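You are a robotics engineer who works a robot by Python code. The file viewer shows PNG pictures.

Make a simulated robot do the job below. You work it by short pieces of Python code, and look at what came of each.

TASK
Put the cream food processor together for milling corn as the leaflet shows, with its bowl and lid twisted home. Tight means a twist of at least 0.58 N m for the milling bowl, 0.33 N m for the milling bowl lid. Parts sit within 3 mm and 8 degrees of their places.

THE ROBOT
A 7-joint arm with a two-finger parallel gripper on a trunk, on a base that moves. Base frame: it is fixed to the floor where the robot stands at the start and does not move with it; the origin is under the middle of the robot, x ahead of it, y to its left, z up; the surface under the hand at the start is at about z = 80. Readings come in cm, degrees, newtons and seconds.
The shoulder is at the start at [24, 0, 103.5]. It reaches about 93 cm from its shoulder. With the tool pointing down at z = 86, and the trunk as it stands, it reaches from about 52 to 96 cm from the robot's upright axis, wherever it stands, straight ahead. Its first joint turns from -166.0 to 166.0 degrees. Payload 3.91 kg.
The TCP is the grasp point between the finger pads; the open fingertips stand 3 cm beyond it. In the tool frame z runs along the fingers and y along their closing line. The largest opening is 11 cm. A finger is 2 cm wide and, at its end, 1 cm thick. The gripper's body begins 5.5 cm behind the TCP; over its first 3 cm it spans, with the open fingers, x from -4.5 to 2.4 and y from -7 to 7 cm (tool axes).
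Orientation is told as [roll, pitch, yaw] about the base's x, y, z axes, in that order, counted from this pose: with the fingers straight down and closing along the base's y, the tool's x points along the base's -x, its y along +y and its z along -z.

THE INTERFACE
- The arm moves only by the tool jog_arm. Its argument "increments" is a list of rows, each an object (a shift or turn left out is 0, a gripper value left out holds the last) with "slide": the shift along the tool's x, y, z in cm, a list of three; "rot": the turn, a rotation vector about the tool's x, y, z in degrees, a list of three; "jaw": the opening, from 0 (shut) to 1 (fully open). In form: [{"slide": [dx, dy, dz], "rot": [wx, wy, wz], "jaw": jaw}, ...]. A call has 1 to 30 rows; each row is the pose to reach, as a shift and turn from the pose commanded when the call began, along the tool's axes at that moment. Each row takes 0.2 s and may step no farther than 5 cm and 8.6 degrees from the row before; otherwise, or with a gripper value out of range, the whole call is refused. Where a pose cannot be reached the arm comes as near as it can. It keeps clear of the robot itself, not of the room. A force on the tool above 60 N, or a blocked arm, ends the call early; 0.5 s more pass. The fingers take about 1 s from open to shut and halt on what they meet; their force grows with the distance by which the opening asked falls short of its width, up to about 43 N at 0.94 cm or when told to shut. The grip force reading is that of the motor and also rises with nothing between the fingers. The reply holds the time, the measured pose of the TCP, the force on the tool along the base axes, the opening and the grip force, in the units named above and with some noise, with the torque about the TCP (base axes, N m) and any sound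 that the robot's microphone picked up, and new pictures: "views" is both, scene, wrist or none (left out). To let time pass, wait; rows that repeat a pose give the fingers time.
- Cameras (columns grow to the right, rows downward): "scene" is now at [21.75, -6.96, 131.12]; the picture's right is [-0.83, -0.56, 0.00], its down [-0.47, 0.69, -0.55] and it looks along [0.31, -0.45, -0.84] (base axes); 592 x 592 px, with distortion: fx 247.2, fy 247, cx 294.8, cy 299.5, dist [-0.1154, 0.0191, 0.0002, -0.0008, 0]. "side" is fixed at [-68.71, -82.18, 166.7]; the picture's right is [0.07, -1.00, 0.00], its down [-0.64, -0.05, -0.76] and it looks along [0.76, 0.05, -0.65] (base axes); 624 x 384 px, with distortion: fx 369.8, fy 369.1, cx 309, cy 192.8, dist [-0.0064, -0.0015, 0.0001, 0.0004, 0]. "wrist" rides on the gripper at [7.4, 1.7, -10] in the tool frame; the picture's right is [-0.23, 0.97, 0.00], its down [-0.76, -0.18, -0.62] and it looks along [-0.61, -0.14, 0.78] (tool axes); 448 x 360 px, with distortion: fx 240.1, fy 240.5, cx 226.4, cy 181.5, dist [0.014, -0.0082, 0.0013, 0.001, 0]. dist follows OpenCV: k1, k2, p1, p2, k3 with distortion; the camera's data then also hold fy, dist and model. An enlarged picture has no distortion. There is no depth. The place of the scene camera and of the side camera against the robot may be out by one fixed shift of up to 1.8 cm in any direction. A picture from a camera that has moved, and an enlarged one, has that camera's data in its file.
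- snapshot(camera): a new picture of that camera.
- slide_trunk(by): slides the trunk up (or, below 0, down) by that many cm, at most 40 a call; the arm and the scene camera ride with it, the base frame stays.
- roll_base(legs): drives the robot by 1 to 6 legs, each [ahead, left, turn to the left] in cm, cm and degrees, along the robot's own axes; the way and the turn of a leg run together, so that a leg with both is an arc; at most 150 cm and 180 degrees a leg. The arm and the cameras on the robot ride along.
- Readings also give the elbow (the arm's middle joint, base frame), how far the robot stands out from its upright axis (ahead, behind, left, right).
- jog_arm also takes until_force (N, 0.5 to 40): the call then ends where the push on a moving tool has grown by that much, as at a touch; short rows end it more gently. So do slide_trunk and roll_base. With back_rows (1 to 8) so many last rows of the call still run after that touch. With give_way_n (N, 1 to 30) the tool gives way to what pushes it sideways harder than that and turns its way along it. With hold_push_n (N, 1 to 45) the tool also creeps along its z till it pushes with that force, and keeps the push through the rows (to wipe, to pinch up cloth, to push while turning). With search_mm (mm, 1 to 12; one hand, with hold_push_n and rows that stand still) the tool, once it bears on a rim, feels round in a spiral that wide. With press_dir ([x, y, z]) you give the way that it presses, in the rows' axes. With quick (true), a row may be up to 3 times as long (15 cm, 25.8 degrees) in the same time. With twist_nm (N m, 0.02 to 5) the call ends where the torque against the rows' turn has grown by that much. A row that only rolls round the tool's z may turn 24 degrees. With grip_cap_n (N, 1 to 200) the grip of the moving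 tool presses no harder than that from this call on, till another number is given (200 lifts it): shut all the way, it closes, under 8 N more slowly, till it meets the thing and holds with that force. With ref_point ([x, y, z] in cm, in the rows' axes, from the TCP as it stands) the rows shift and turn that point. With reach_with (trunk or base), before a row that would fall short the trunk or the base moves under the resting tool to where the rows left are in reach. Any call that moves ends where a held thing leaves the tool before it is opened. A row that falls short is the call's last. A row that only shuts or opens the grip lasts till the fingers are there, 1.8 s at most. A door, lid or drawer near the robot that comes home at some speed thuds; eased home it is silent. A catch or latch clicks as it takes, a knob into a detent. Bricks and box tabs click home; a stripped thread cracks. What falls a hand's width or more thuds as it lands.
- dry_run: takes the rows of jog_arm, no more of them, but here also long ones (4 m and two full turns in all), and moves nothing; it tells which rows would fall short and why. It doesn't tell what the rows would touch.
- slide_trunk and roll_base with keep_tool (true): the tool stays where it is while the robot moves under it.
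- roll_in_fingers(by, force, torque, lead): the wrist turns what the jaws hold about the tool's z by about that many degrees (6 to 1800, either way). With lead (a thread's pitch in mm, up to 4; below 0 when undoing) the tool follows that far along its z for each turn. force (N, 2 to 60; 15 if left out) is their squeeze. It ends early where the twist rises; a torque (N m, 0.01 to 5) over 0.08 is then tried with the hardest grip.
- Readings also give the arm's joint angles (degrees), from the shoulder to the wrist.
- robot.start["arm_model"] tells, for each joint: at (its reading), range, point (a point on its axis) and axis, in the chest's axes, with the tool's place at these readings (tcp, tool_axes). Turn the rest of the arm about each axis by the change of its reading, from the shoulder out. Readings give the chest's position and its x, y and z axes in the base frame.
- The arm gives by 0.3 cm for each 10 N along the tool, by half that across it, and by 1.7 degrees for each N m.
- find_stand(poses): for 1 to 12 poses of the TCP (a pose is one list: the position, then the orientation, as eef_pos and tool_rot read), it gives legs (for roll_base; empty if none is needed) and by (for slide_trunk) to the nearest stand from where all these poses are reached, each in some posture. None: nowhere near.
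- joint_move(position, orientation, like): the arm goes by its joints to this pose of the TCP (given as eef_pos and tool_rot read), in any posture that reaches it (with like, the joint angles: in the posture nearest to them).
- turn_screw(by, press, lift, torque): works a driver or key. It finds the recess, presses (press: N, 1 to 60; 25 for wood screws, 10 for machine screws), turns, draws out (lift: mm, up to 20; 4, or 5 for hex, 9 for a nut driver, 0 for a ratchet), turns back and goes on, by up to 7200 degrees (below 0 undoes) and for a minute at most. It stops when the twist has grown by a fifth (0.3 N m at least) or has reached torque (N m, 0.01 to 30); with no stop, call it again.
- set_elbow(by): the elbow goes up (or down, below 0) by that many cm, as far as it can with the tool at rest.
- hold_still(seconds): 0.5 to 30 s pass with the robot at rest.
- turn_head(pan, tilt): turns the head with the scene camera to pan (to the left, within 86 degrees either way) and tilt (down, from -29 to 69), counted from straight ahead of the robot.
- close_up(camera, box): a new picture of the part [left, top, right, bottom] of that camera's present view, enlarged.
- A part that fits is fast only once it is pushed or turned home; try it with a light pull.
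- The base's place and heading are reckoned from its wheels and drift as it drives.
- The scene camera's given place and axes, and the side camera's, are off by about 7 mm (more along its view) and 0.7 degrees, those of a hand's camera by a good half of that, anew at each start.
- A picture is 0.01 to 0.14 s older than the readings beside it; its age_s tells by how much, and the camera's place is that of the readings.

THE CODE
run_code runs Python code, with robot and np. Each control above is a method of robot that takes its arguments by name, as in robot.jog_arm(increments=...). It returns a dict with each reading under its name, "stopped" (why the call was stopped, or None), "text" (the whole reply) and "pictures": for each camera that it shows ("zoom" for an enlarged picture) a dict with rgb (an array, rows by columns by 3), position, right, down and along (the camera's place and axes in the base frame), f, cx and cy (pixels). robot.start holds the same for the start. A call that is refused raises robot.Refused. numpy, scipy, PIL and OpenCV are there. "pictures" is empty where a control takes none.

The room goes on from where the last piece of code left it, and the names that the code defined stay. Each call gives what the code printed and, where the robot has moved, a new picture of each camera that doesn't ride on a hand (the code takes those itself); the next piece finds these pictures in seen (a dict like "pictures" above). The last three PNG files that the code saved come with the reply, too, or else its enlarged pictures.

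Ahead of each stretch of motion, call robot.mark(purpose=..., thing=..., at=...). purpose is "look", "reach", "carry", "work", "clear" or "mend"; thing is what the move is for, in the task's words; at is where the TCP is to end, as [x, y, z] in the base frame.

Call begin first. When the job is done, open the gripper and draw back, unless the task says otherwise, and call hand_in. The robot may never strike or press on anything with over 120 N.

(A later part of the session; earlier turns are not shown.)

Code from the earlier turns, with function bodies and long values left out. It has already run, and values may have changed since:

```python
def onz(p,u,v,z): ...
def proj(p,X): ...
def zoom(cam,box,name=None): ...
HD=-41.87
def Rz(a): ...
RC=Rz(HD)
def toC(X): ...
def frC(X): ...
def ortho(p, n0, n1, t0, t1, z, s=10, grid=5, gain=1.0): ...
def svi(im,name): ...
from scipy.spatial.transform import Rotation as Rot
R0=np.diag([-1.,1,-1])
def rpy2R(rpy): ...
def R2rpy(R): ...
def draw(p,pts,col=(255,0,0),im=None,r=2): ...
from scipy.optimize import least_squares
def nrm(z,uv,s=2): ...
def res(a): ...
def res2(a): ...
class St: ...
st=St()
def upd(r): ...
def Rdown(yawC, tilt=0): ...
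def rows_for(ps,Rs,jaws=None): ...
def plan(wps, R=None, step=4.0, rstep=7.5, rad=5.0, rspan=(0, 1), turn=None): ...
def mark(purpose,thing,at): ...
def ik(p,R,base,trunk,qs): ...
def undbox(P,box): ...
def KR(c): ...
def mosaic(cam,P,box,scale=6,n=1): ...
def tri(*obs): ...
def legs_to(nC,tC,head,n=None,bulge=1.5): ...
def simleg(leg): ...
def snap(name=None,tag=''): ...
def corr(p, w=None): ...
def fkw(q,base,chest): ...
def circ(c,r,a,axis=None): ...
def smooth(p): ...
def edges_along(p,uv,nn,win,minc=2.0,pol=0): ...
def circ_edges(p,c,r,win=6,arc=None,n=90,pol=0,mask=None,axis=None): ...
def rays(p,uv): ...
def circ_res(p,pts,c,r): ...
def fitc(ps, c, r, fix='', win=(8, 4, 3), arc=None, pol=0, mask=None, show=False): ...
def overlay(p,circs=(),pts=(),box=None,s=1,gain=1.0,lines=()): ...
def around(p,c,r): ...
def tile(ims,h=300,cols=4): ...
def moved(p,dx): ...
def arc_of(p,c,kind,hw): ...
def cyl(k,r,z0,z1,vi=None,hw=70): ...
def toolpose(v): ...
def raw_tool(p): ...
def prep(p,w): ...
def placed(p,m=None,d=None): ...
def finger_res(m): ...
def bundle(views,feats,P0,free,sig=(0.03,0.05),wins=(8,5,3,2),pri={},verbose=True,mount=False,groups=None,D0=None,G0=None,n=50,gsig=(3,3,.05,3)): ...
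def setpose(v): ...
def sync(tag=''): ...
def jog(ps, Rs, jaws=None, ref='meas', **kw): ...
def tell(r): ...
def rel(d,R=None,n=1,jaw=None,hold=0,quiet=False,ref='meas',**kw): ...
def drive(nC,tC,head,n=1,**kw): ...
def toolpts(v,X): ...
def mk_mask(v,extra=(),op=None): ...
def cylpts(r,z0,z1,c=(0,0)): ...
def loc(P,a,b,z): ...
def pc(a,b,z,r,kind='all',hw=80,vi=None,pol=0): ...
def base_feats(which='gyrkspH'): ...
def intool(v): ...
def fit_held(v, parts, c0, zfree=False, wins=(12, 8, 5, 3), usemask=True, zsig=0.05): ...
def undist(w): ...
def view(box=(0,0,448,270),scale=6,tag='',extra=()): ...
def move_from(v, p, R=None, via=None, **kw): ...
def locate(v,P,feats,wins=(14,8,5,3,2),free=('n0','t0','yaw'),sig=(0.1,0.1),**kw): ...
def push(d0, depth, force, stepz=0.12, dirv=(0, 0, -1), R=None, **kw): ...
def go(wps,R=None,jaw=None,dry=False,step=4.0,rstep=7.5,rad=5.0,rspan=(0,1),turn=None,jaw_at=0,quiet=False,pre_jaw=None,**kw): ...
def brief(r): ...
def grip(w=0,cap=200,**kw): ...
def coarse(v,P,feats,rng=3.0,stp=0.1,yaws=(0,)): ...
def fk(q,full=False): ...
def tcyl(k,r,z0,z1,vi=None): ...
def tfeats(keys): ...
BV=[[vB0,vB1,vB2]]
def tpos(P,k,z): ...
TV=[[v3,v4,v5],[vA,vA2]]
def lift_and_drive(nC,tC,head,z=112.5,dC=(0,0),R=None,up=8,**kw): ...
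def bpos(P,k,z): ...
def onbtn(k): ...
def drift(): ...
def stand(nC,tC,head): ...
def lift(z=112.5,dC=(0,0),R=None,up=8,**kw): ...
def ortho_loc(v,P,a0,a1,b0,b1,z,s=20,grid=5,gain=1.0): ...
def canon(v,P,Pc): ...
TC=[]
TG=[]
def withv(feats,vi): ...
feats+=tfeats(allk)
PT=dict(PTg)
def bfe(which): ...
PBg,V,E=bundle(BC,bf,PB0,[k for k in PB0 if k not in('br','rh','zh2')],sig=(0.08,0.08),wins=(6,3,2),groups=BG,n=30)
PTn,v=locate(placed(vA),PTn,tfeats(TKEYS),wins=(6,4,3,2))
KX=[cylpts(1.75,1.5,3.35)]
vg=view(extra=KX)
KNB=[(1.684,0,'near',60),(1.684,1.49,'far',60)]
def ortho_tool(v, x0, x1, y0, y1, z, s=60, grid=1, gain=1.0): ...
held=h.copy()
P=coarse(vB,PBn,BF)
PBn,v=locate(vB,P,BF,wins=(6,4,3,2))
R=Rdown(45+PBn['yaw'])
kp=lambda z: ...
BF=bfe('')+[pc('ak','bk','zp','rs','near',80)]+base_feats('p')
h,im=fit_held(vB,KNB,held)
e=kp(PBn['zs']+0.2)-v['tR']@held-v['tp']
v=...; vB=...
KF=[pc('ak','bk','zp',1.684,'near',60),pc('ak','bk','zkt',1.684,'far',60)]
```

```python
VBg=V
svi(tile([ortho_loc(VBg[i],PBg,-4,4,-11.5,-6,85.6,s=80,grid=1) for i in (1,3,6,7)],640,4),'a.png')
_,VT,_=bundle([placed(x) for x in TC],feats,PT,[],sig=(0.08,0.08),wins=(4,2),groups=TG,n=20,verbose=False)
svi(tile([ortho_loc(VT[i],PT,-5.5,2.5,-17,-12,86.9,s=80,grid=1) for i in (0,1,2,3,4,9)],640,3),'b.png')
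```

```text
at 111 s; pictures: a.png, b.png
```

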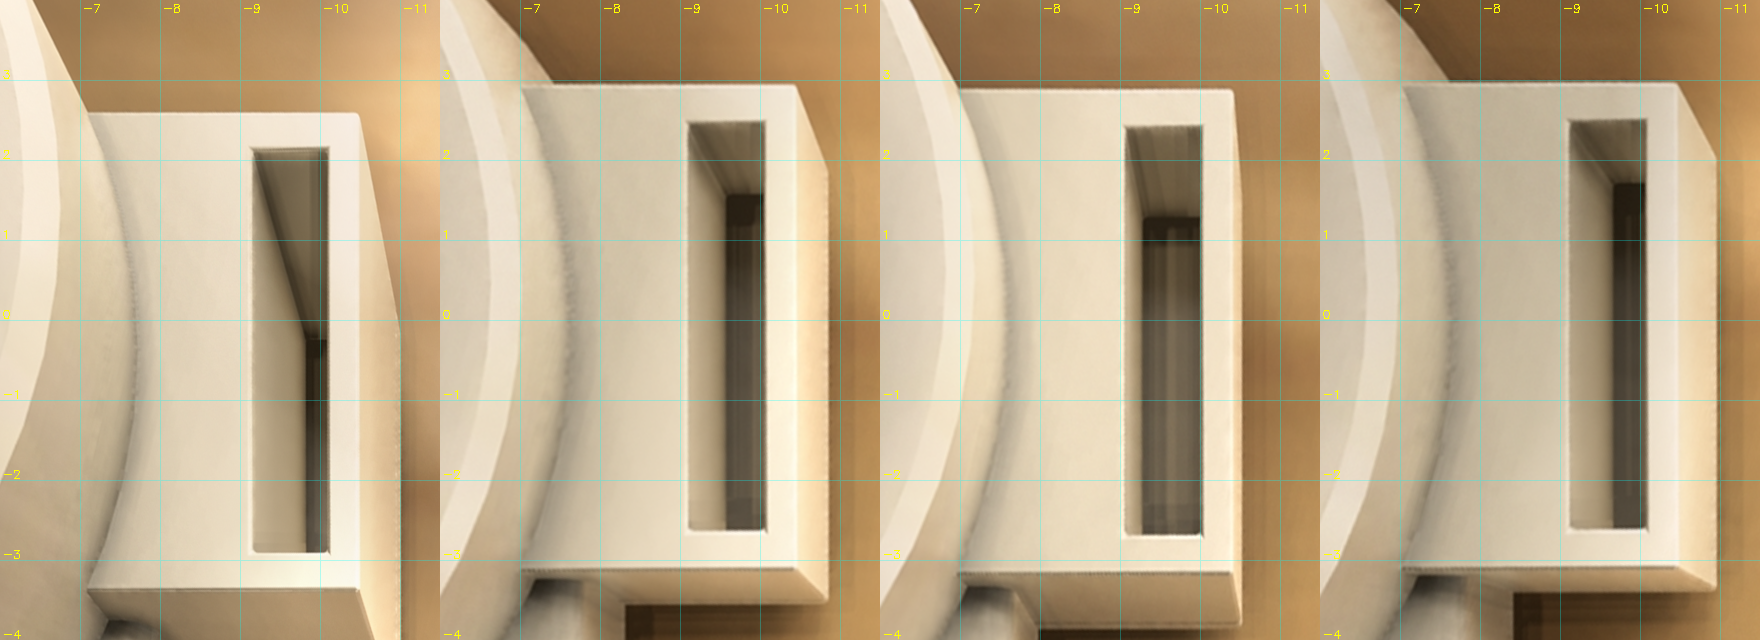

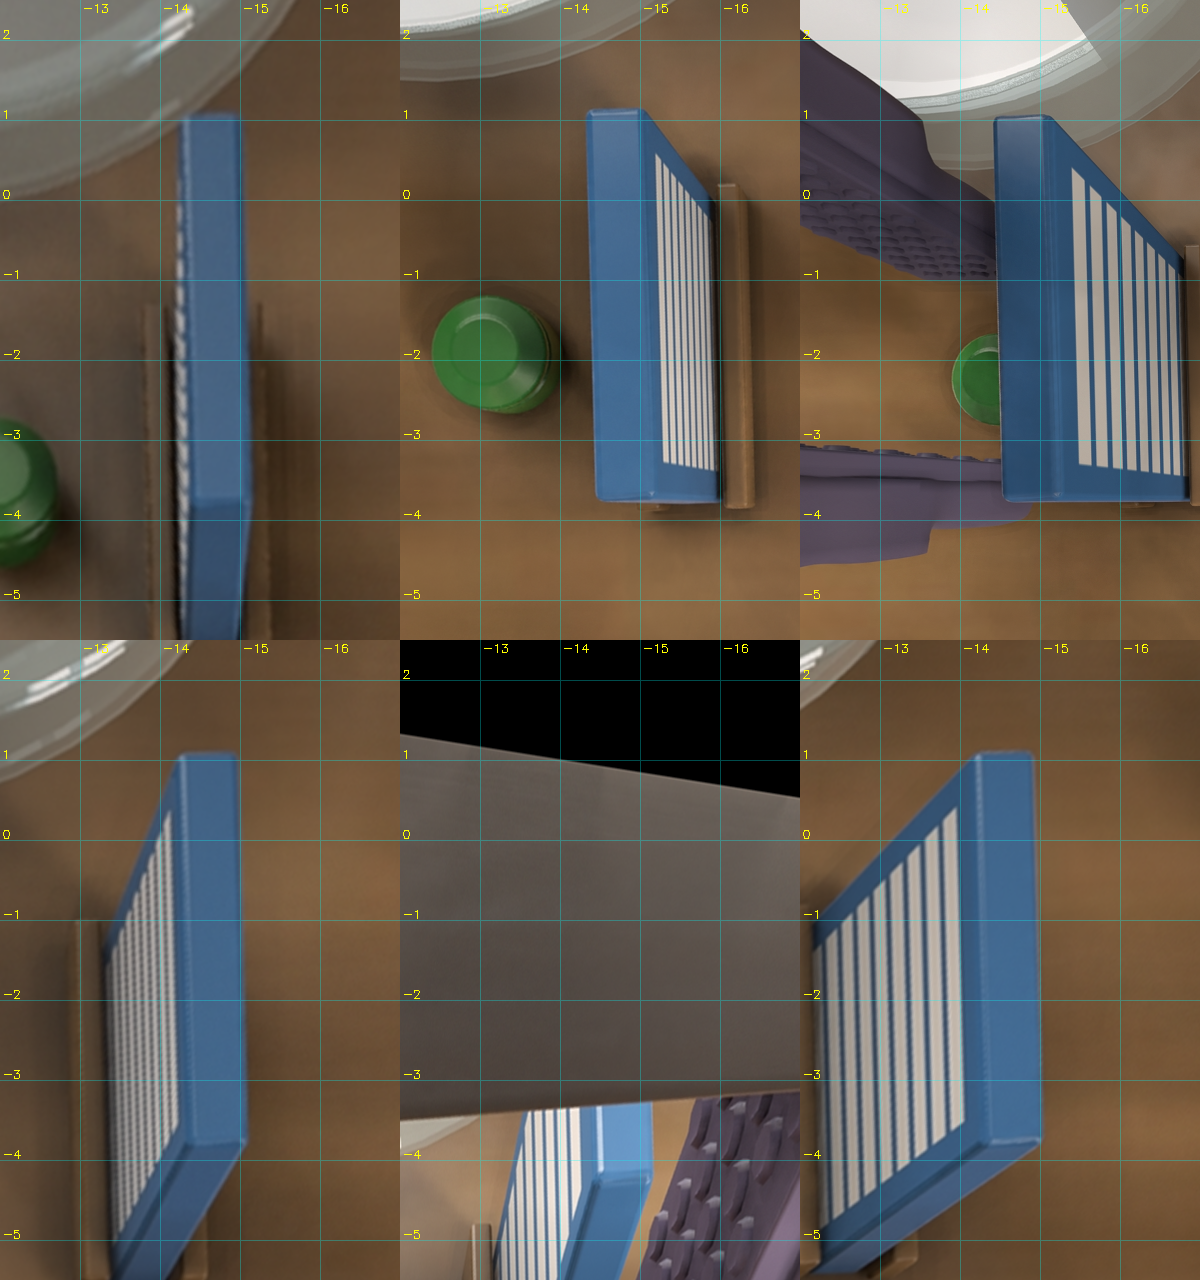

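```python
def seg_edges(p,A,B,win,n=14,pol=0,trim=0.1):
    u=np.linspace(trim,1-trim,n)[:,None];uv=proj(p,A+(B-A)*u);t_=uv[-1]-uv[0];t_/=np.linalg.norm(t_)
    nn=np.tile([t_[1],-t_[0]],(n,1));pts,ok=edges_along(p,uv,nn,win,pol=pol,minc=1.5)
    if p.get('mask') is not None: ok&=p['mask'](pts)
    return pts[ok]
def seg_res(p,e,A,B):
    a,b=proj(p,np.array([A,B]));t_=(b-a)/np.linalg.norm(b-a);return (e-a)@np.array([t_[1],-t_[0]])
def fit_segs(views,fn,P0,free,wins=(10,6,4,3),pri={},verbose=True):
    # fn(P,view) -> list of (A,B)
    P=dict(P0)
    for w in wins:
        E=[[seg_edges(p,A,B,w*p['f']/1440) for A,B in fn(P,p)] for p in views]
        def f(x):
            Q=dict(P);Q.update(zip(free,x));out=[seg_res(p,e,A,B) for p,Ev in zip(views,E) for e,(A,B) in zip(Ev,fn(Q,p)) if len(e)]
            return np.concatenate(out+[(x-[P0[k] for k in free])*0.3,[(Q[k]-v[0])/v[1] for k,v in pri.items()]])
        s=least_squares(f,[P[k] for k in free],loss='cauchy',f_scale=0.8);P.update(zip(free,s.x))
    if verbose: print({k:round(float(P[k]),3) for k in free},'med px',np.median(np.abs(s.fun)).round(2),len(s.fun))
    return P,E
def rect(P,a,b,z,la,lb,yaw=0):
    c=[Rz(yaw)@np.array([sa*la/2,sb*lb/2,0]) for sa,sb in((1,1),(1,-1),(-1,-1),(-1,1))]
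    X=[loc(P,a+d[0],b+d[1],z) for d in c];return [(X[i],X[(i+1)%4]) for i in range(4)]
PBg.update(sa=0,sb=-9.52,sz=85.1,sl=5.2,sw=1.0)
slot=lambda P,p=None:rect(P,P['sa'],P['sb'],P['sz'],P['sl'],P['sw'])
vs=[VBg[i] for i in (1,3,6,7,10)]
PBg,E=fit_segs(vs,slot,PBg,['sa','sb','sz','sl','sw'])
for k in('sa','sb','sz','sl','sw'): PBn[k]=PBg[k]
ims=[overlay(p,pts=[e for e in Ev if len(e)],lines=[np.array(s) for s in slot(PBg)],box=around(p,loc(PBg,0,-9.5,85),3.3),s=2) for p,Ev in zip(vs,E)]
svi(tile(ims,400,3),'a.png')
PT.update(da=-1.33,db=-14.7,dz=86.7,dl=4.85,dw=0.76,dy=1.6)
def card(P,p):
    top=rect(P,P['da'],P['db'],P['dz'],P['dl'],P['dw'],P['dy']);out=[]
    for A,B in top:
        nrm_=np.cross(B-A,[0,0,1]);mid=(A+B)/2;nrm_*=np.sign(nrm_@(mid-loc(P,P['da'],P['db'],P['dz'])))
        if nrm_@(p['position']-mid)<0: out.append((A,B))
    return out
vs=[VT[i] for i in (0,1,2,3,6,9)]
vis={id(p):[i for i,(A,B) in enumerate(rect(PT,PT['da'],PT['db'],PT['dz'],PT['dl'],PT['dw'],PT['dy'])) if any(np.allclose(A,a) for a,b in card(PT,p))] for p in vs}
cardv=lambda P,p:[rect(P,P['da'],P['db'],P['dz'],P['dl'],P['dw'],P['dy'])[i] for i in vis[id(p)]]
PT,E=fit_segs(vs,cardv,PT,['da','db','dz','dw','dy'])
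ims=[overlay(p,pts=[e for e in Ev if len(e)],lines=[np.array(s) for s in rect(PT,PT['da'],PT['db'],PT['dz'],PT['dl'],PT['dw'],PT['dy'])],box=around(p,loc(PT,-1.3,-14.7,86.7),3),s=2) for p,Ev in zip(vs,E)]
svi(tile(ims,400,3),'b.png')
```

```text
{'sa': 0.045, 'sb': -9.506, 'sz': 84.942, 'sl': 5.215, 'sw': 0.995} med px 0.28 257
{'da': -1.214, 'db': -14.707, 'dz': 86.64, 'dw': 0.782, 'dy': 1.393} med px 0.27 167
at 111 s; pictures: a.png, b.png
```

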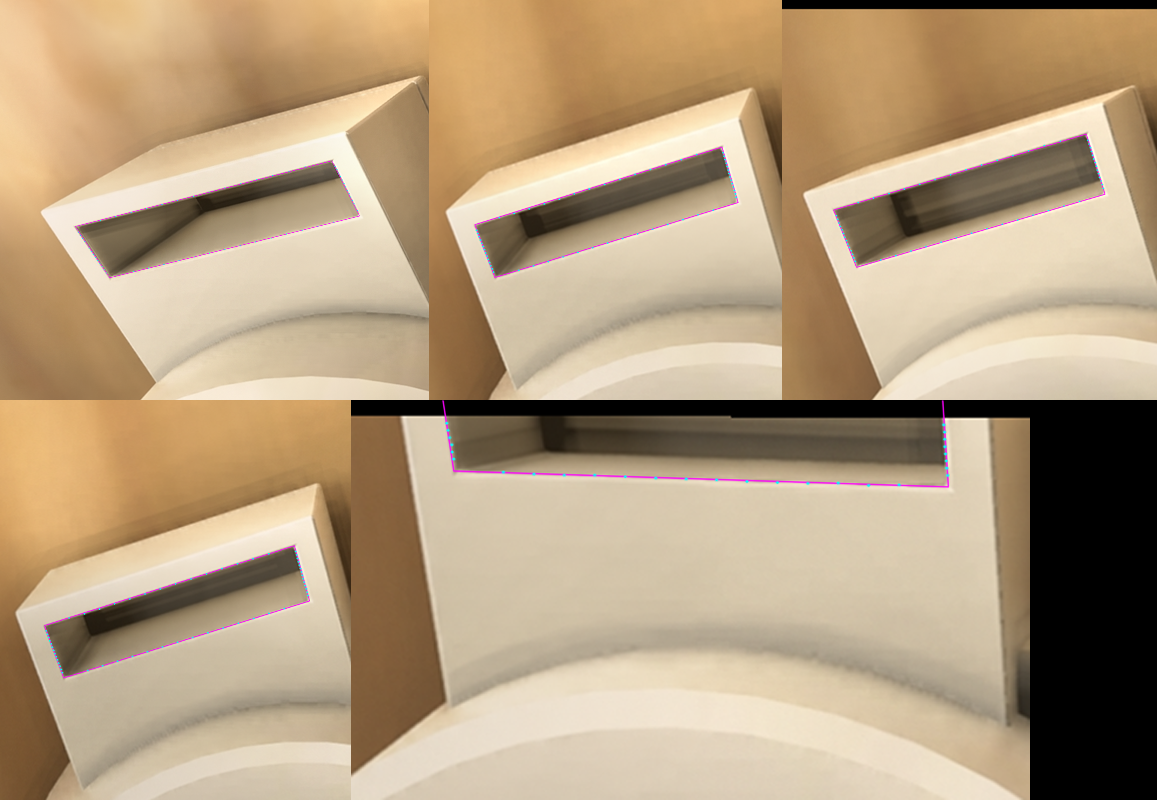

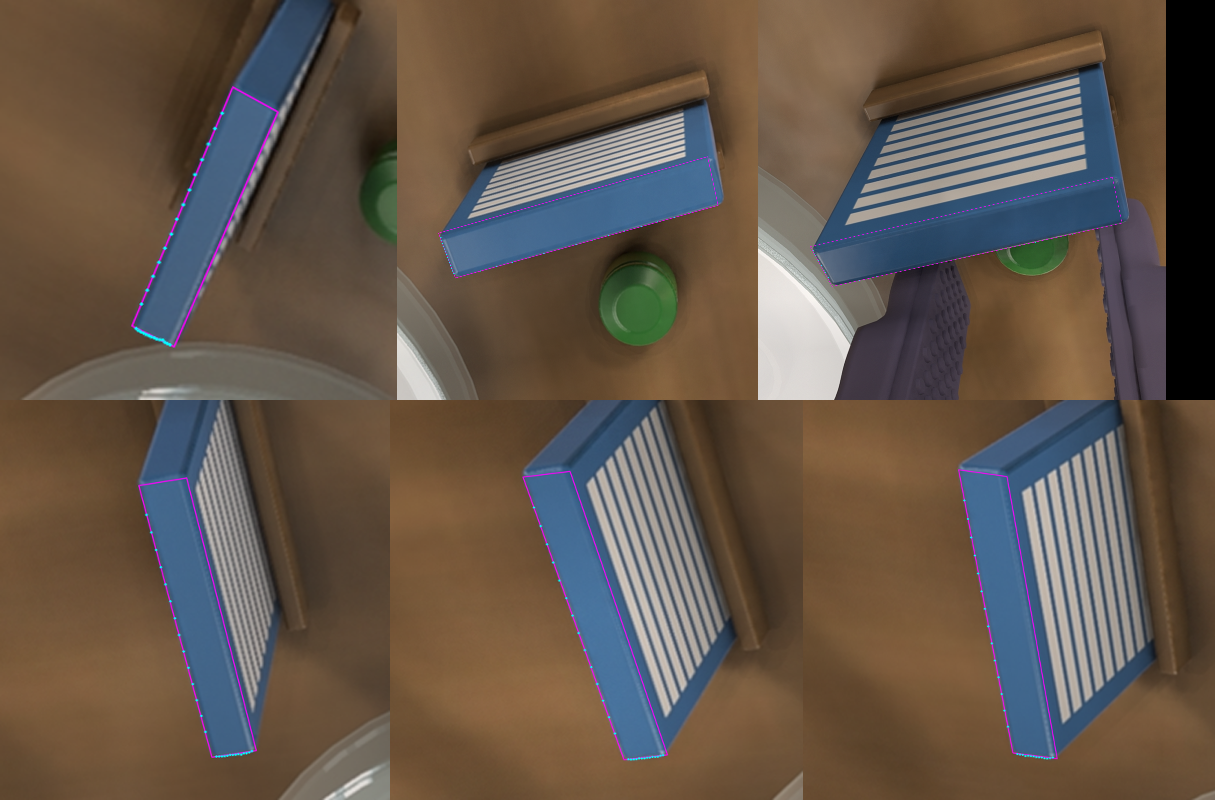

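```python
for k in('da','db','dz','dl','dw','dy'): PTn[k]=PT[k]
PTn['da']=-1.28;PTn['dl']=5.0;PTn['dw']=0.8;PTn['dz']=86.66
mark('clear','speed knob',frC([47,47,112.5]))
p=st.cp.copy()
r=go([p+[0,0,8],frC([48,47,112.5])],Rdown(86),pre_jaw=4.0,jaw=2.4,jaw_at=0.5,rspan=(0.25,1))
vB=view();BV[-1].append(vB);svi(overlay(vB,box=[500,0,2000,1000],s=0.7),'a.png')
mark('reach','filter card',tpos(PTn,'d',88.2))
r=stand(-3,-35,-86)
TKEYS=['c','s1','s2','h1','h2','h3','rr','br']
def at_tray(extra=()):
    global PTn
    vA=view(extra=extra);P=coarse(vA,PTn,tfeats(TKEYS));PTn,v=locate(vA,P,tfeats(TKEYS),wins=(6,4,3,2));TV.append([vA]);return v
v=at_tray()
R=Rdown(PTn['yaw']+PTn['dy'])
r=move_from(v,tpos(PTn,'d',92.5),R,via=[tpos(PTn,'d',100)])
vA2=view();TV[-1].append(vA2);_,v=locate(vA2,PTn,tfeats(TKEYS),free=(),sig=(0.2,0.1));print(toC(v['tp']),toC(tpos(PTn,'d',92.5)),R2rpy(v['tR']))
svi(overlay(v,[f[0](PTn) for f in tfeats(TKEYS)],lines=[np.array(s) for s in rect(PTn,PTn['da'],PTn['db'],PTn['dz'],5,.8,PTn['dy'])],box=[700,300,2500,1300],s=0.8),'b.png')
```

```text
t=115.5 posC [ 47.95  47.13 112.14] elb [ 12.  50. 126.] F_C [ 0.2 -0.1  0.5] M_C [-0.02  0.01  0.03] open 2.35 grip 0.0 q [-53, 108, 77, 103, 69, 98, 84] trunk 2.0
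    cam-pose [ 48.013  47.239 112.342] [ 0.061  0.281 86.352] err [ 0.013  0.239 -0.158] [-0.15  0.24  0.35]
peak n 3.9
t=119.9 posC [ 46.87 -85.35 112.17] elb [ 48. -50. 126.] F_C [ 0.5 -0.1  0.5] M_C [-0.04 -0.01 -0.01] open 2.35 grip 0.0 q [-52, 108, 77, 103, 69, 98, 84] trunk 2.0
     {'cut short': 'leg 1'}
    cam-pose [ 46.76  -85.367 112.366] [ 0.061  0.247 -0.873] err [ 0.239 -0.001 -0.158] [0.24 0.17 0.35]
baseC [ -4.018 -35.535] -84.8
coarse [ 2.25 -0.7   0.    0.  ]
{'n0': 53.192, 't0': -72.077, 'yaw': -0.083} 
D [[0.0, -0.0, -0.03, 0.0, -0.04, -0.0]] G [] mount  med 0.0068 282
t=121.9 posC [ 51.58 -86.89  92.56] elb [ 50. -51. 116.] F_C [-0.2  0.2  0.8] M_C [-0.03  0.01 -0.03] open 2.35 grip 0.1 q [-51, 93, 95, 100, 87, 84, 87] trunk 2.0
    cam-pose [ 51.73  -86.795  92.737] [0.024 0.174 1.005] err [ 0.121 -0.009 -0.032] [0.36 0.25 0.05]
{} 
D [[0.1, 0.07, -0.09, 0.02, -0.01, -0.03]] G [] mount  med 0.0042 92
[ 51.694 -86.721  92.574] [ 51.89  -86.782  92.5  ] [  0.047   0.184 -40.894]
at 122 s; pictures: scene, side, a.png, b.png
```

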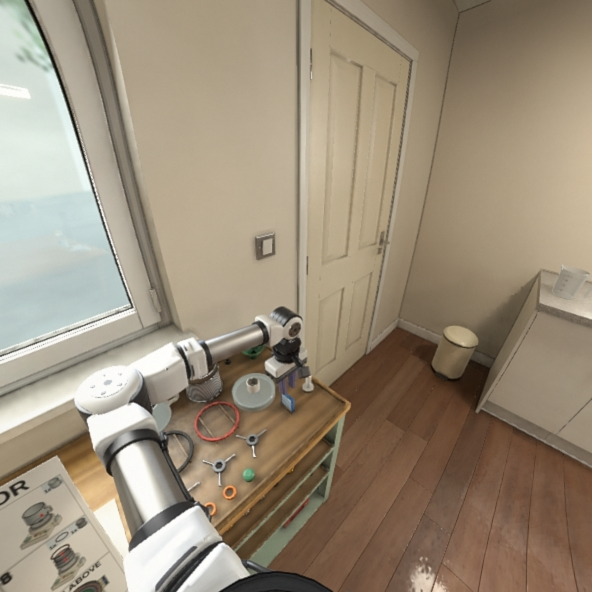

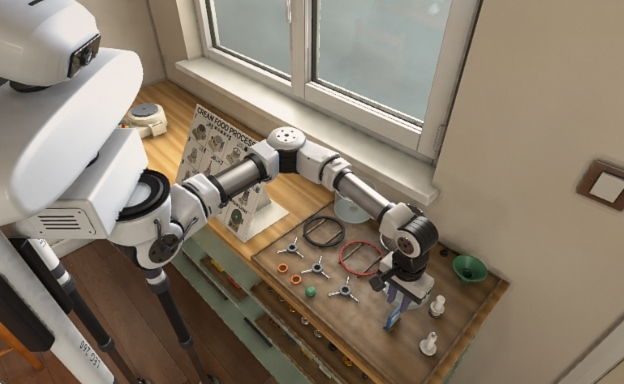

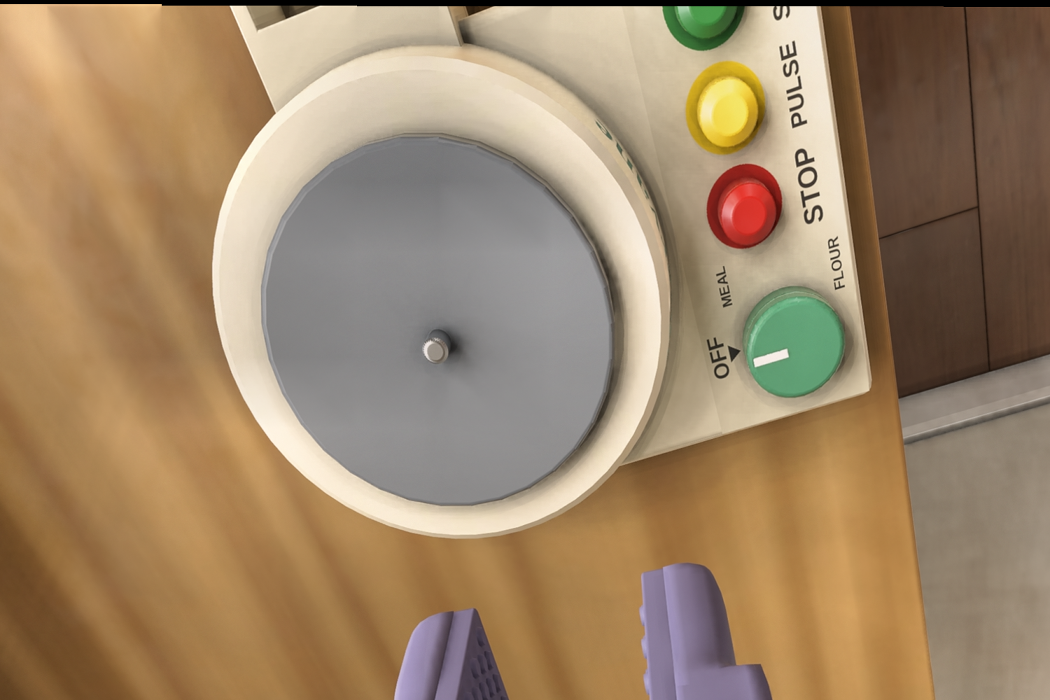

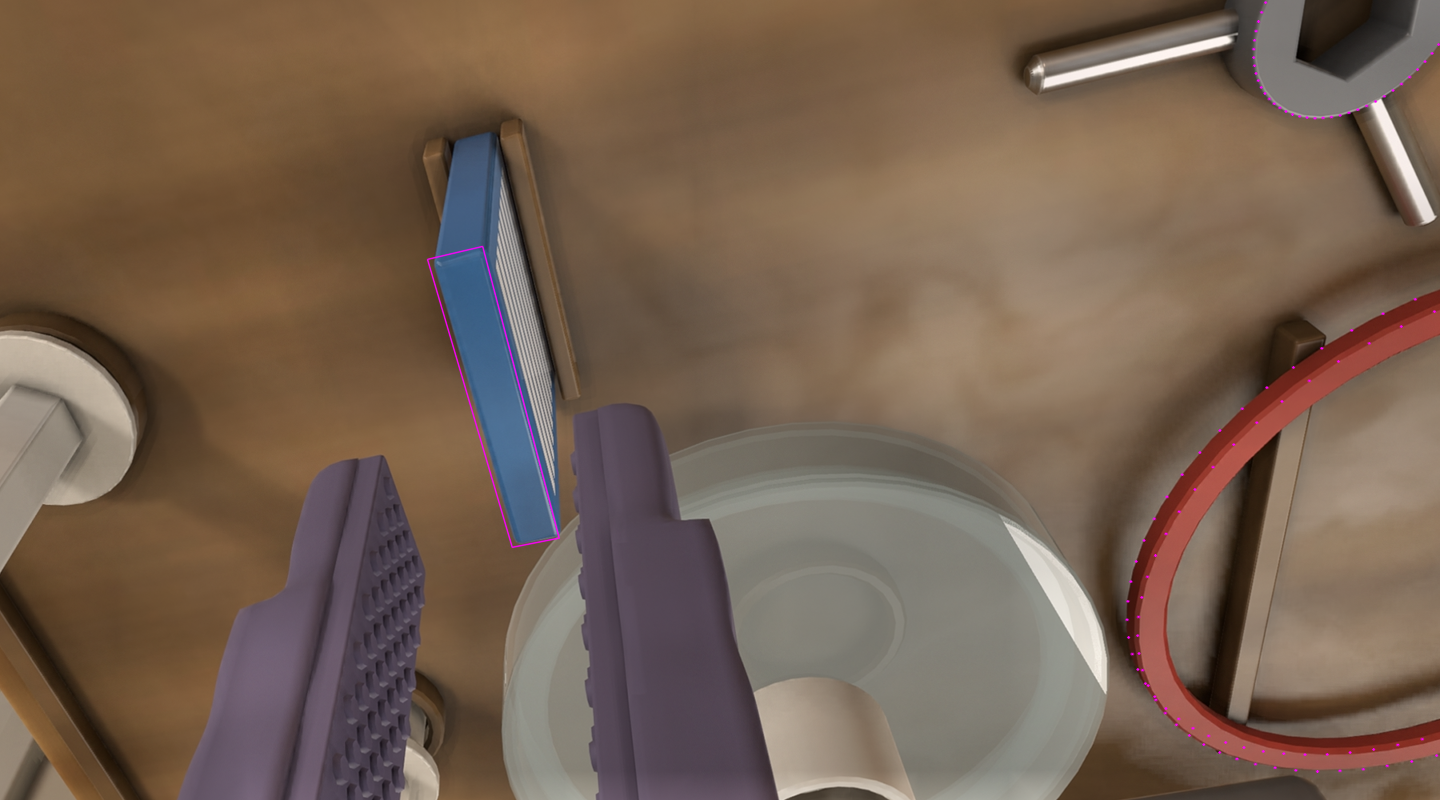

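```python
cf=lambda P,p:[rect(P,P['da'],P['db'],P['dz'],P['dl'],P['dw'],P['dy'])[i] for i in (0,1)]
Pc,E=fit_segs([v],cf,PTn,['da','db'],wins=(10,6,3))
r=move_from(v,tpos(Pc,'d',88.22),R,step=1.6)
r=grip(0,cap=200)
CX=[np.array([[x,y,z] for x in(-2.6,2.6) for y in(-.5,.5) for z in(1.5,7.5)])]
vg=view(extra=CX);svi(overlay(vg,box=[900,400,1800,1300]),'a.png')
```

```text
{'da': -1.312, 'db': -14.637} med px 0.15 30
t=123.1 posC [ 51.89 -86.8   88.11] elb [ 50. -51. 114.] F_C [0.2 0.7 0.1] M_C [0.04 0.03 0.02] open 2.35 grip 0.1 q [-50, 90, 99, 99, 91, 81, 86] trunk 2.0
    cam-pose [ 51.882 -86.863  88.093] [-0.024 -0.247  1.539] err [ 0.108 -0.087 -0.322] [0.21 0.08 0.25]
t=123.8 posC [ 51.83 -86.79  88.1 ] elb [ 50. -51. 114.] F_C [-0.2  1.  -0.2] M_C [ 0.01 -0.02  0.  ] open 0.67 grip 42.7 q [-50, 90, 99, 99, 91, 81, 86] trunk 2.0
     {'mean force': [-0.22, -0.35, 0.16]}
    cam-pose [ 51.814 -86.853  88.089] [-0.022 -0.222  1.531] err [ 0.041 -0.077 -0.325] [0.23 0.1  0.24]
at 124 s; pictures: scene, side, a.png
```

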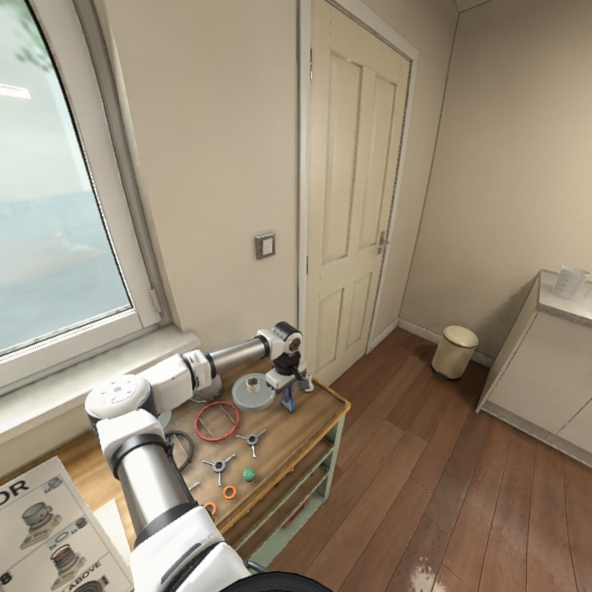

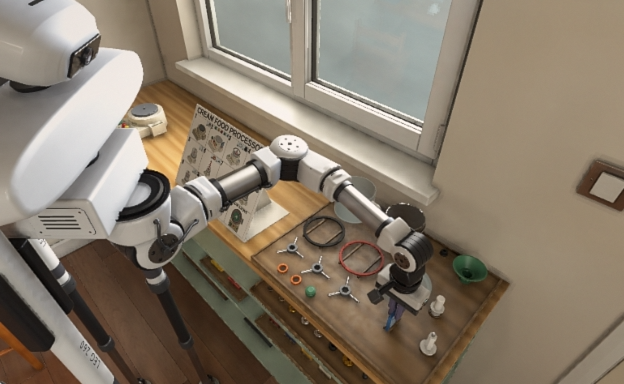

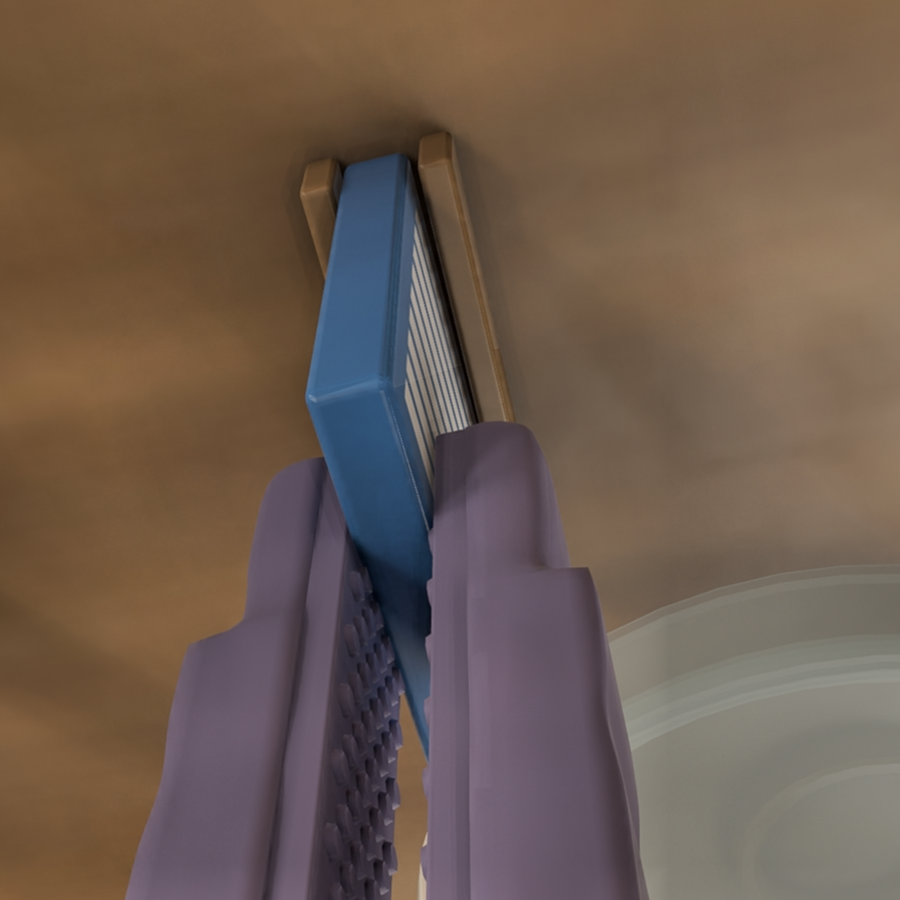

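```python
def sweep(nC,tC,head,p=None):
    d=drift();leg=legs_to(nC+d[0],tC+d[1],head+PTn['yaw'],n=1)[0]
    b=st.base[:2].copy();h=st.base[2];rl=Rz(-h)[:2,:2]@((st.cp if p is None else p)[:2]-b);out=[]
    for i in range(30):
        b=b+Rz(h+leg[2]/60)[:2,:2]@np.array(leg[:2])/30;h+=leg[2]/30;out.append(toC([*(b+Rz(h)[:2,:2]@rl),0])[:2]-d)
    out=np.array(out);dl=np.hypot(out[:,0]-58.7,np.maximum(0,np.abs(out[:,1]+15)-21.6)).min()
    print('swing: max n %.1f, nearest to leaflet top %.1f, end'%(out[:,0].max(),dl),out[-1].round(1))
mark('carry','filter card',loc(PBn,0,-9.5,88.3))
r=lift(z=113,dC=(-2,2),up=6,R=Rdown(-30))
sweep(-3,-2,-6)
r=stand(-3,-2,-6)
def at_base(BF,extra=()):
    global PBn
    vB=view(extra=extra);P=coarse(vB,PBn,BF);PBn,v=locate(vB,P,BF,wins=(6,4,3,2));BV.append([vB]);return v
BF=bfe('sp')+KF
v=at_base(BF,CX);svi(overlay(v,[f[0](PBn) for f in BF],s=0.5),'a.png')
R=Rdown(PBn['yaw']);sp=lambda z:loc(PBn,0,PBn['sb'],z)
go([sp(102),sp(94)],R,dry=True,rspan=(0,0.7))
```

```text
t=126.0 posC [ 49.83 -84.94 112.41] elb [ 48. -50. 126.] F_C [-0.4  0.6  0.1] M_C [-0.01 -0.01 -0.02] open 0.67 grip 43.0 q [-53, 106, 77, 99, 71, 100, 118] trunk 2.0
    cam-pose [ 49.946 -84.947 112.51 ] [ -0.048   0.091 -29.772] err [ 0.172 -0.171 -0.49 ] [0.07 0.07 0.23]
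swing: max n 76.2, nearest to leaflet top 13.7, end [55.8 41.1]
peak n 3.4
t=129.9 posC [ 55.25  41.1  112.45] elb [ 20.  47. 126.] F_C [0.8 1.  0. ] M_C [ 0.01  0.01 -0.03] open 0.67 grip 43.1 q [-53, 106, 77, 99, 71, 100, 117] trunk 2.0
     {'cut short': 'leg 1'}
    cam-pose [ 55.226  41.257 112.589] [-0.027  0.168 47.927] err [ 0.203  0.132 -0.491] [-0.06  0.09  0.23]
baseC [-4.441 -0.395] -7.4
coarse [ 3.25 -1.2   0.9   0.  ]
{'n0': 51.604, 't0': 48.126, 'yaw': 0.776} 
D [[0.0, 0.0, -0.02, -0.11, -0.07, -0.0]] G [] mount  med 0.0076 255
9 rows: every row is in reach
at 130 s; pictures: scene, side, a.png
```

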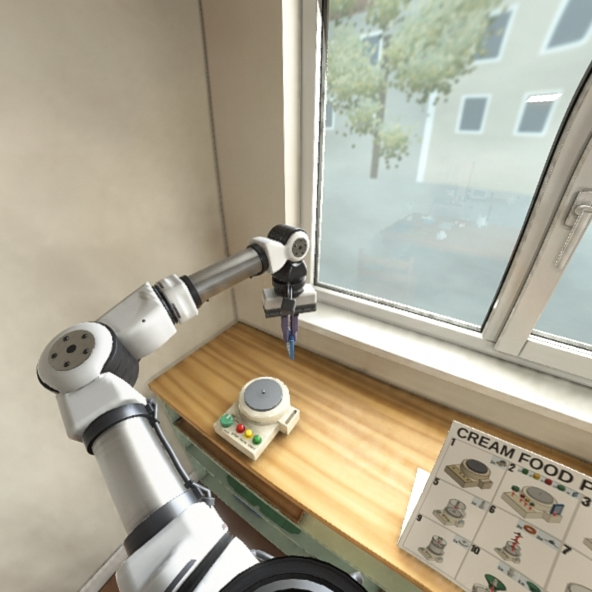

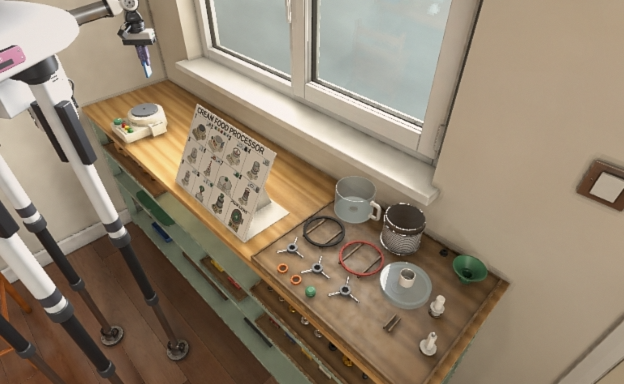

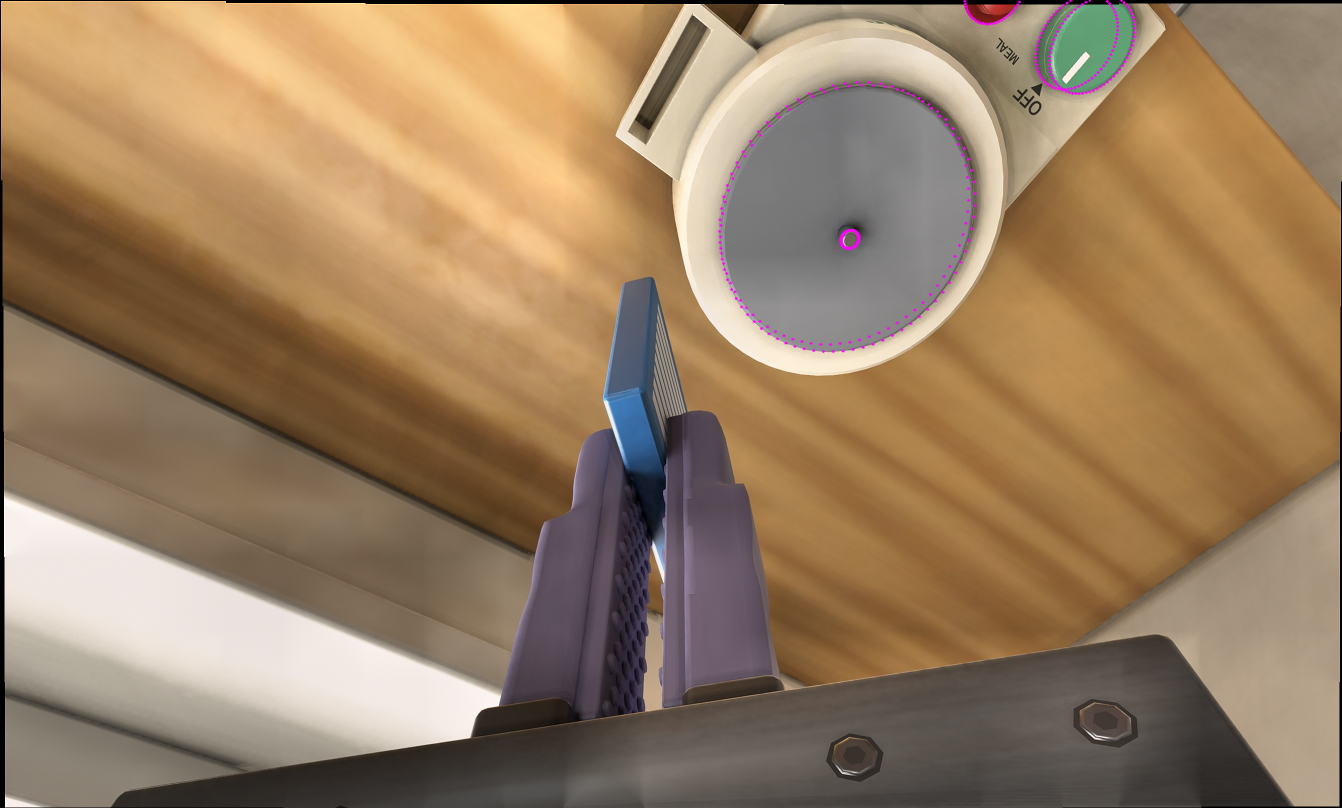

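```python
r=move_from(v,sp(94.2),R,via=[sp(103)],rspan=(0,0.7),step=3.5)
vB=view(extra=CX);BV[-1].append(vB)
_,v=locate(vB,PBn,bfe('sp'),free=('yaw',),sig=(0.2,0.1),wins=(10,6,4,3,2),pri={'yaw':(PBn['yaw'],0.1)})
def cardtool(P,p):
    Rr=Rot.from_euler('xy',[P['rx'],P['ry']],degrees=True).as_matrix()
    X=lambda x,y,z:toolpts(p,np.array([P['x'],P['y'],2.3])+Rr@np.array([x,y,z-2.3+P['z']]))
    return [(X(2.49,-.39,5.85),X(2.49,.39,5.85)),(X(2.49,-.39,0),X(2.49,-.39,5.85)),(X(2.49,-.39,0),X(1.0,-.39,0)),(X(2.49,.39,5.85),X(-1.0,.39,5.85))]
vv=dict(v);vv['mask']=None
Ph,E=fit_segs([vv],cardtool,dict(x=0,y=0,z=1.5,rx=0,ry=0),['x','y','rx'],wins=(10,6,3))
Ps,E2=fit_segs([v],slot,PBn,['sa','sb'],wins=(6,3))
svi(overlay(v,pts=[e for e in E[0]+E2[0] if len(e)],lines=[np.array(s) for s in cardtool(Ph,v)+slot(Ps)],box=[1000,400,1700,1100],s=1.6),'a.png')
print(toC(v['tp']),toC(sp(94.2)),R2rpy(v['tR'])-[0,0,HD])
```

```text
t=132.4 posC [51.69 38.46 94.32] elb [ 17.  49. 115.] F_C [ 0.2  0.6 -0.5] M_C [ 0.02 -0.01 -0.01] open 0.67 grip 42.9 q [-58, 90, 90, 115, 90, 90, 156] trunk 2.0
    cam-pose [51.853 38.408 94.445] [ 0.072 -0.055  1.024] err [ 0.331 -0.145 -0.322] [-0.09  0.04  0.48]
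{'yaw': 0.776} 
D [[0.08, -0.02, -0.07, 0.03, -0.07, -0.0]] G [] mount  med 0.0097 129
{'x': -0.059, 'y': -0.011, 'rx': 0.185} med px 0.32 58
{'sa': 0.098, 'sb': -9.523} med px 0.12 31
[51.862 38.463 94.323] [51.733 38.621 94.2  ] [ 0.135 -0.087  1.021]
at 132 s; pictures: scene, side, a.png
```

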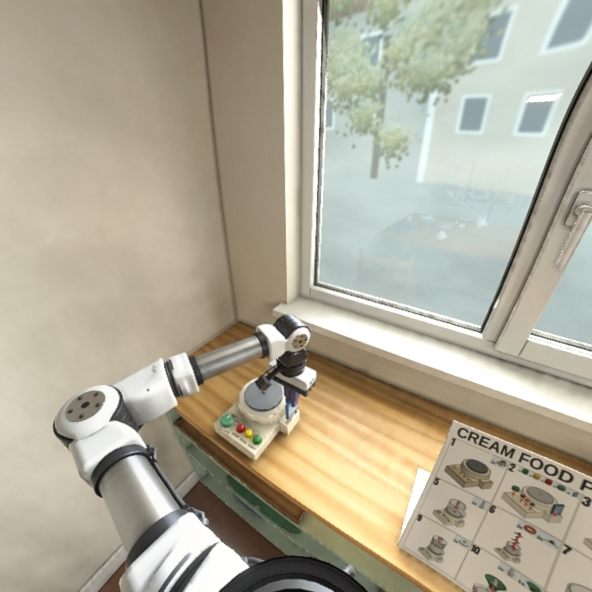

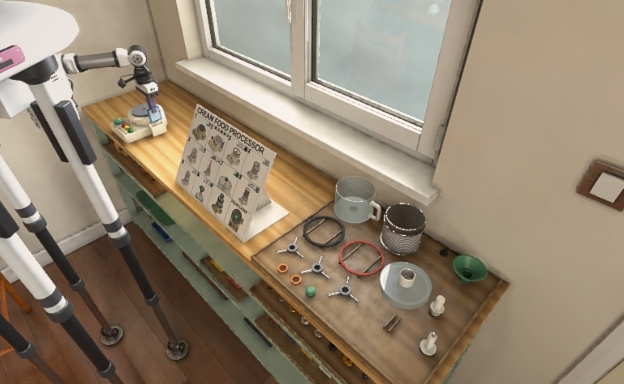

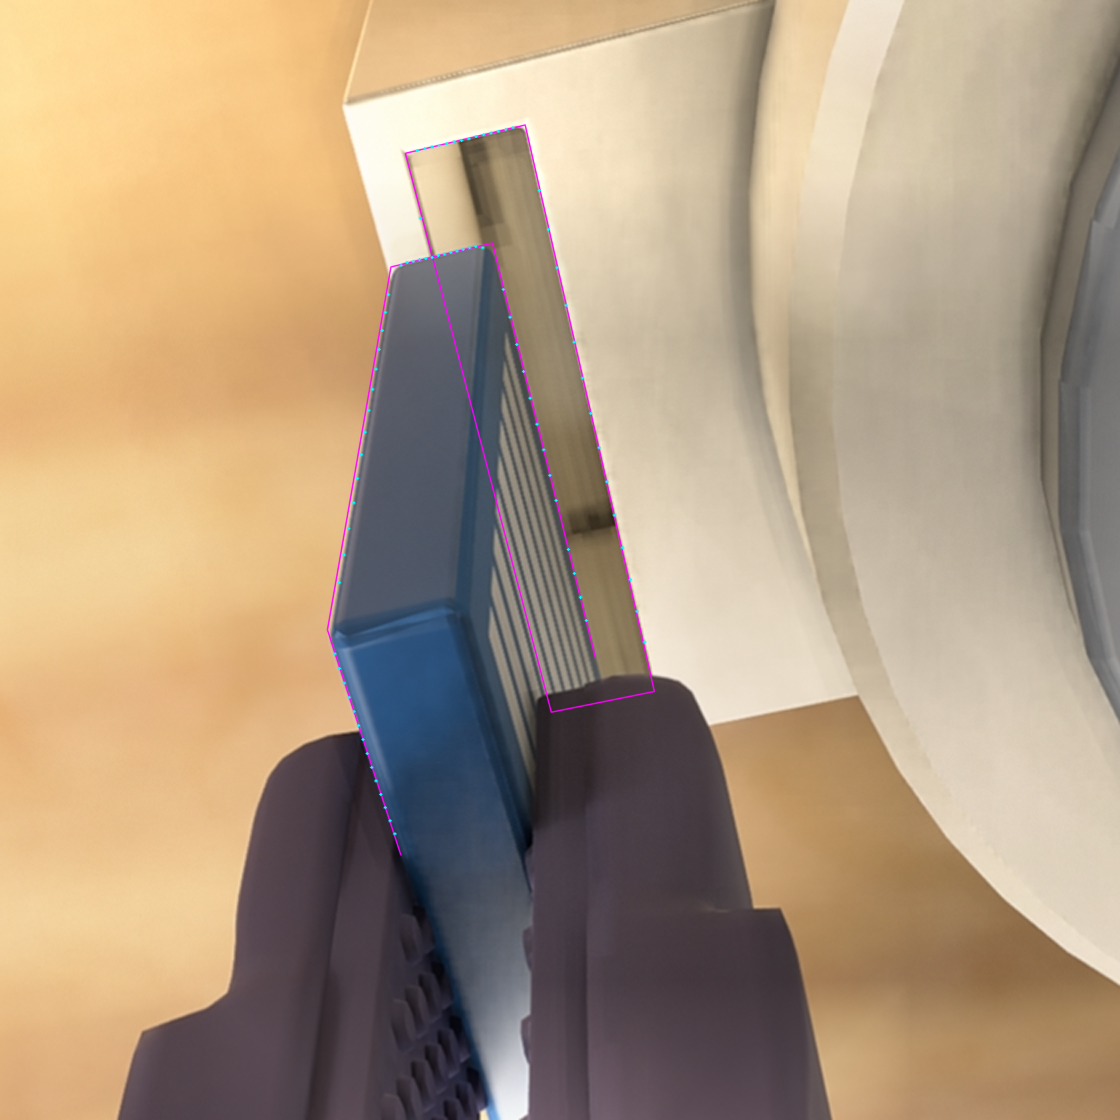

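```python
held=np.array([-0.04,-0.025,7.35]);spc=lambda z:loc(Ps,Ps['sa'],Ps['sb'],z)
r=move_from(v,spc(85.3)-R@held,R,step=0.8)
vB=view(extra=CX);_,v=locate(vB,PBn,bfe('sp'),free=(),sig=(0.2,0.1),wins=(10,6,4,3,2))
Ps2,E2=fit_segs([v],lambda P,p:slot(P)[2:],Ps,['sa','sb'],wins=(6,3))
e=loc(Ps2,Ps2['sa'],Ps2['sb'],85.1)-v['tR']@held-v['tp'];print('to go',toC(e))
svi(overlay(v,pts=[e_ for e_ in E2[0] if len(e_)],lines=[np.array(s) for s in cardtool(Ph,v)+slot(Ps2)],box=[1100,400,1500,900],s=2),'a.png')
```

```text
t=133.5 posC [51.62 38.65 92.65] elb [ 17.  49. 114.] F_C [-0.1  0.   0.1] M_C [-0.01  0.03 -0.01] open 0.67 grip 43.4 q [-58, 89, 92, 115, 91, 89, 157] trunk 2.0
    cam-pose [51.73  38.761 92.683] [ 0.005 -0.025  0.515] err [ 0.279  0.041 -0.411] [-0.07 -0.04  0.21]
{} 
D [[-0.01, -0.01, -0.06, -0.01, -0.02, -0.0]] G [] mount  med 0.0091 128
{'sa': 0.098, 'sb': -9.523} med px 0.0 2
to go [ 0.096 -0.075 -0.156]
at 134 s; pictures: scene, side, a.png
```

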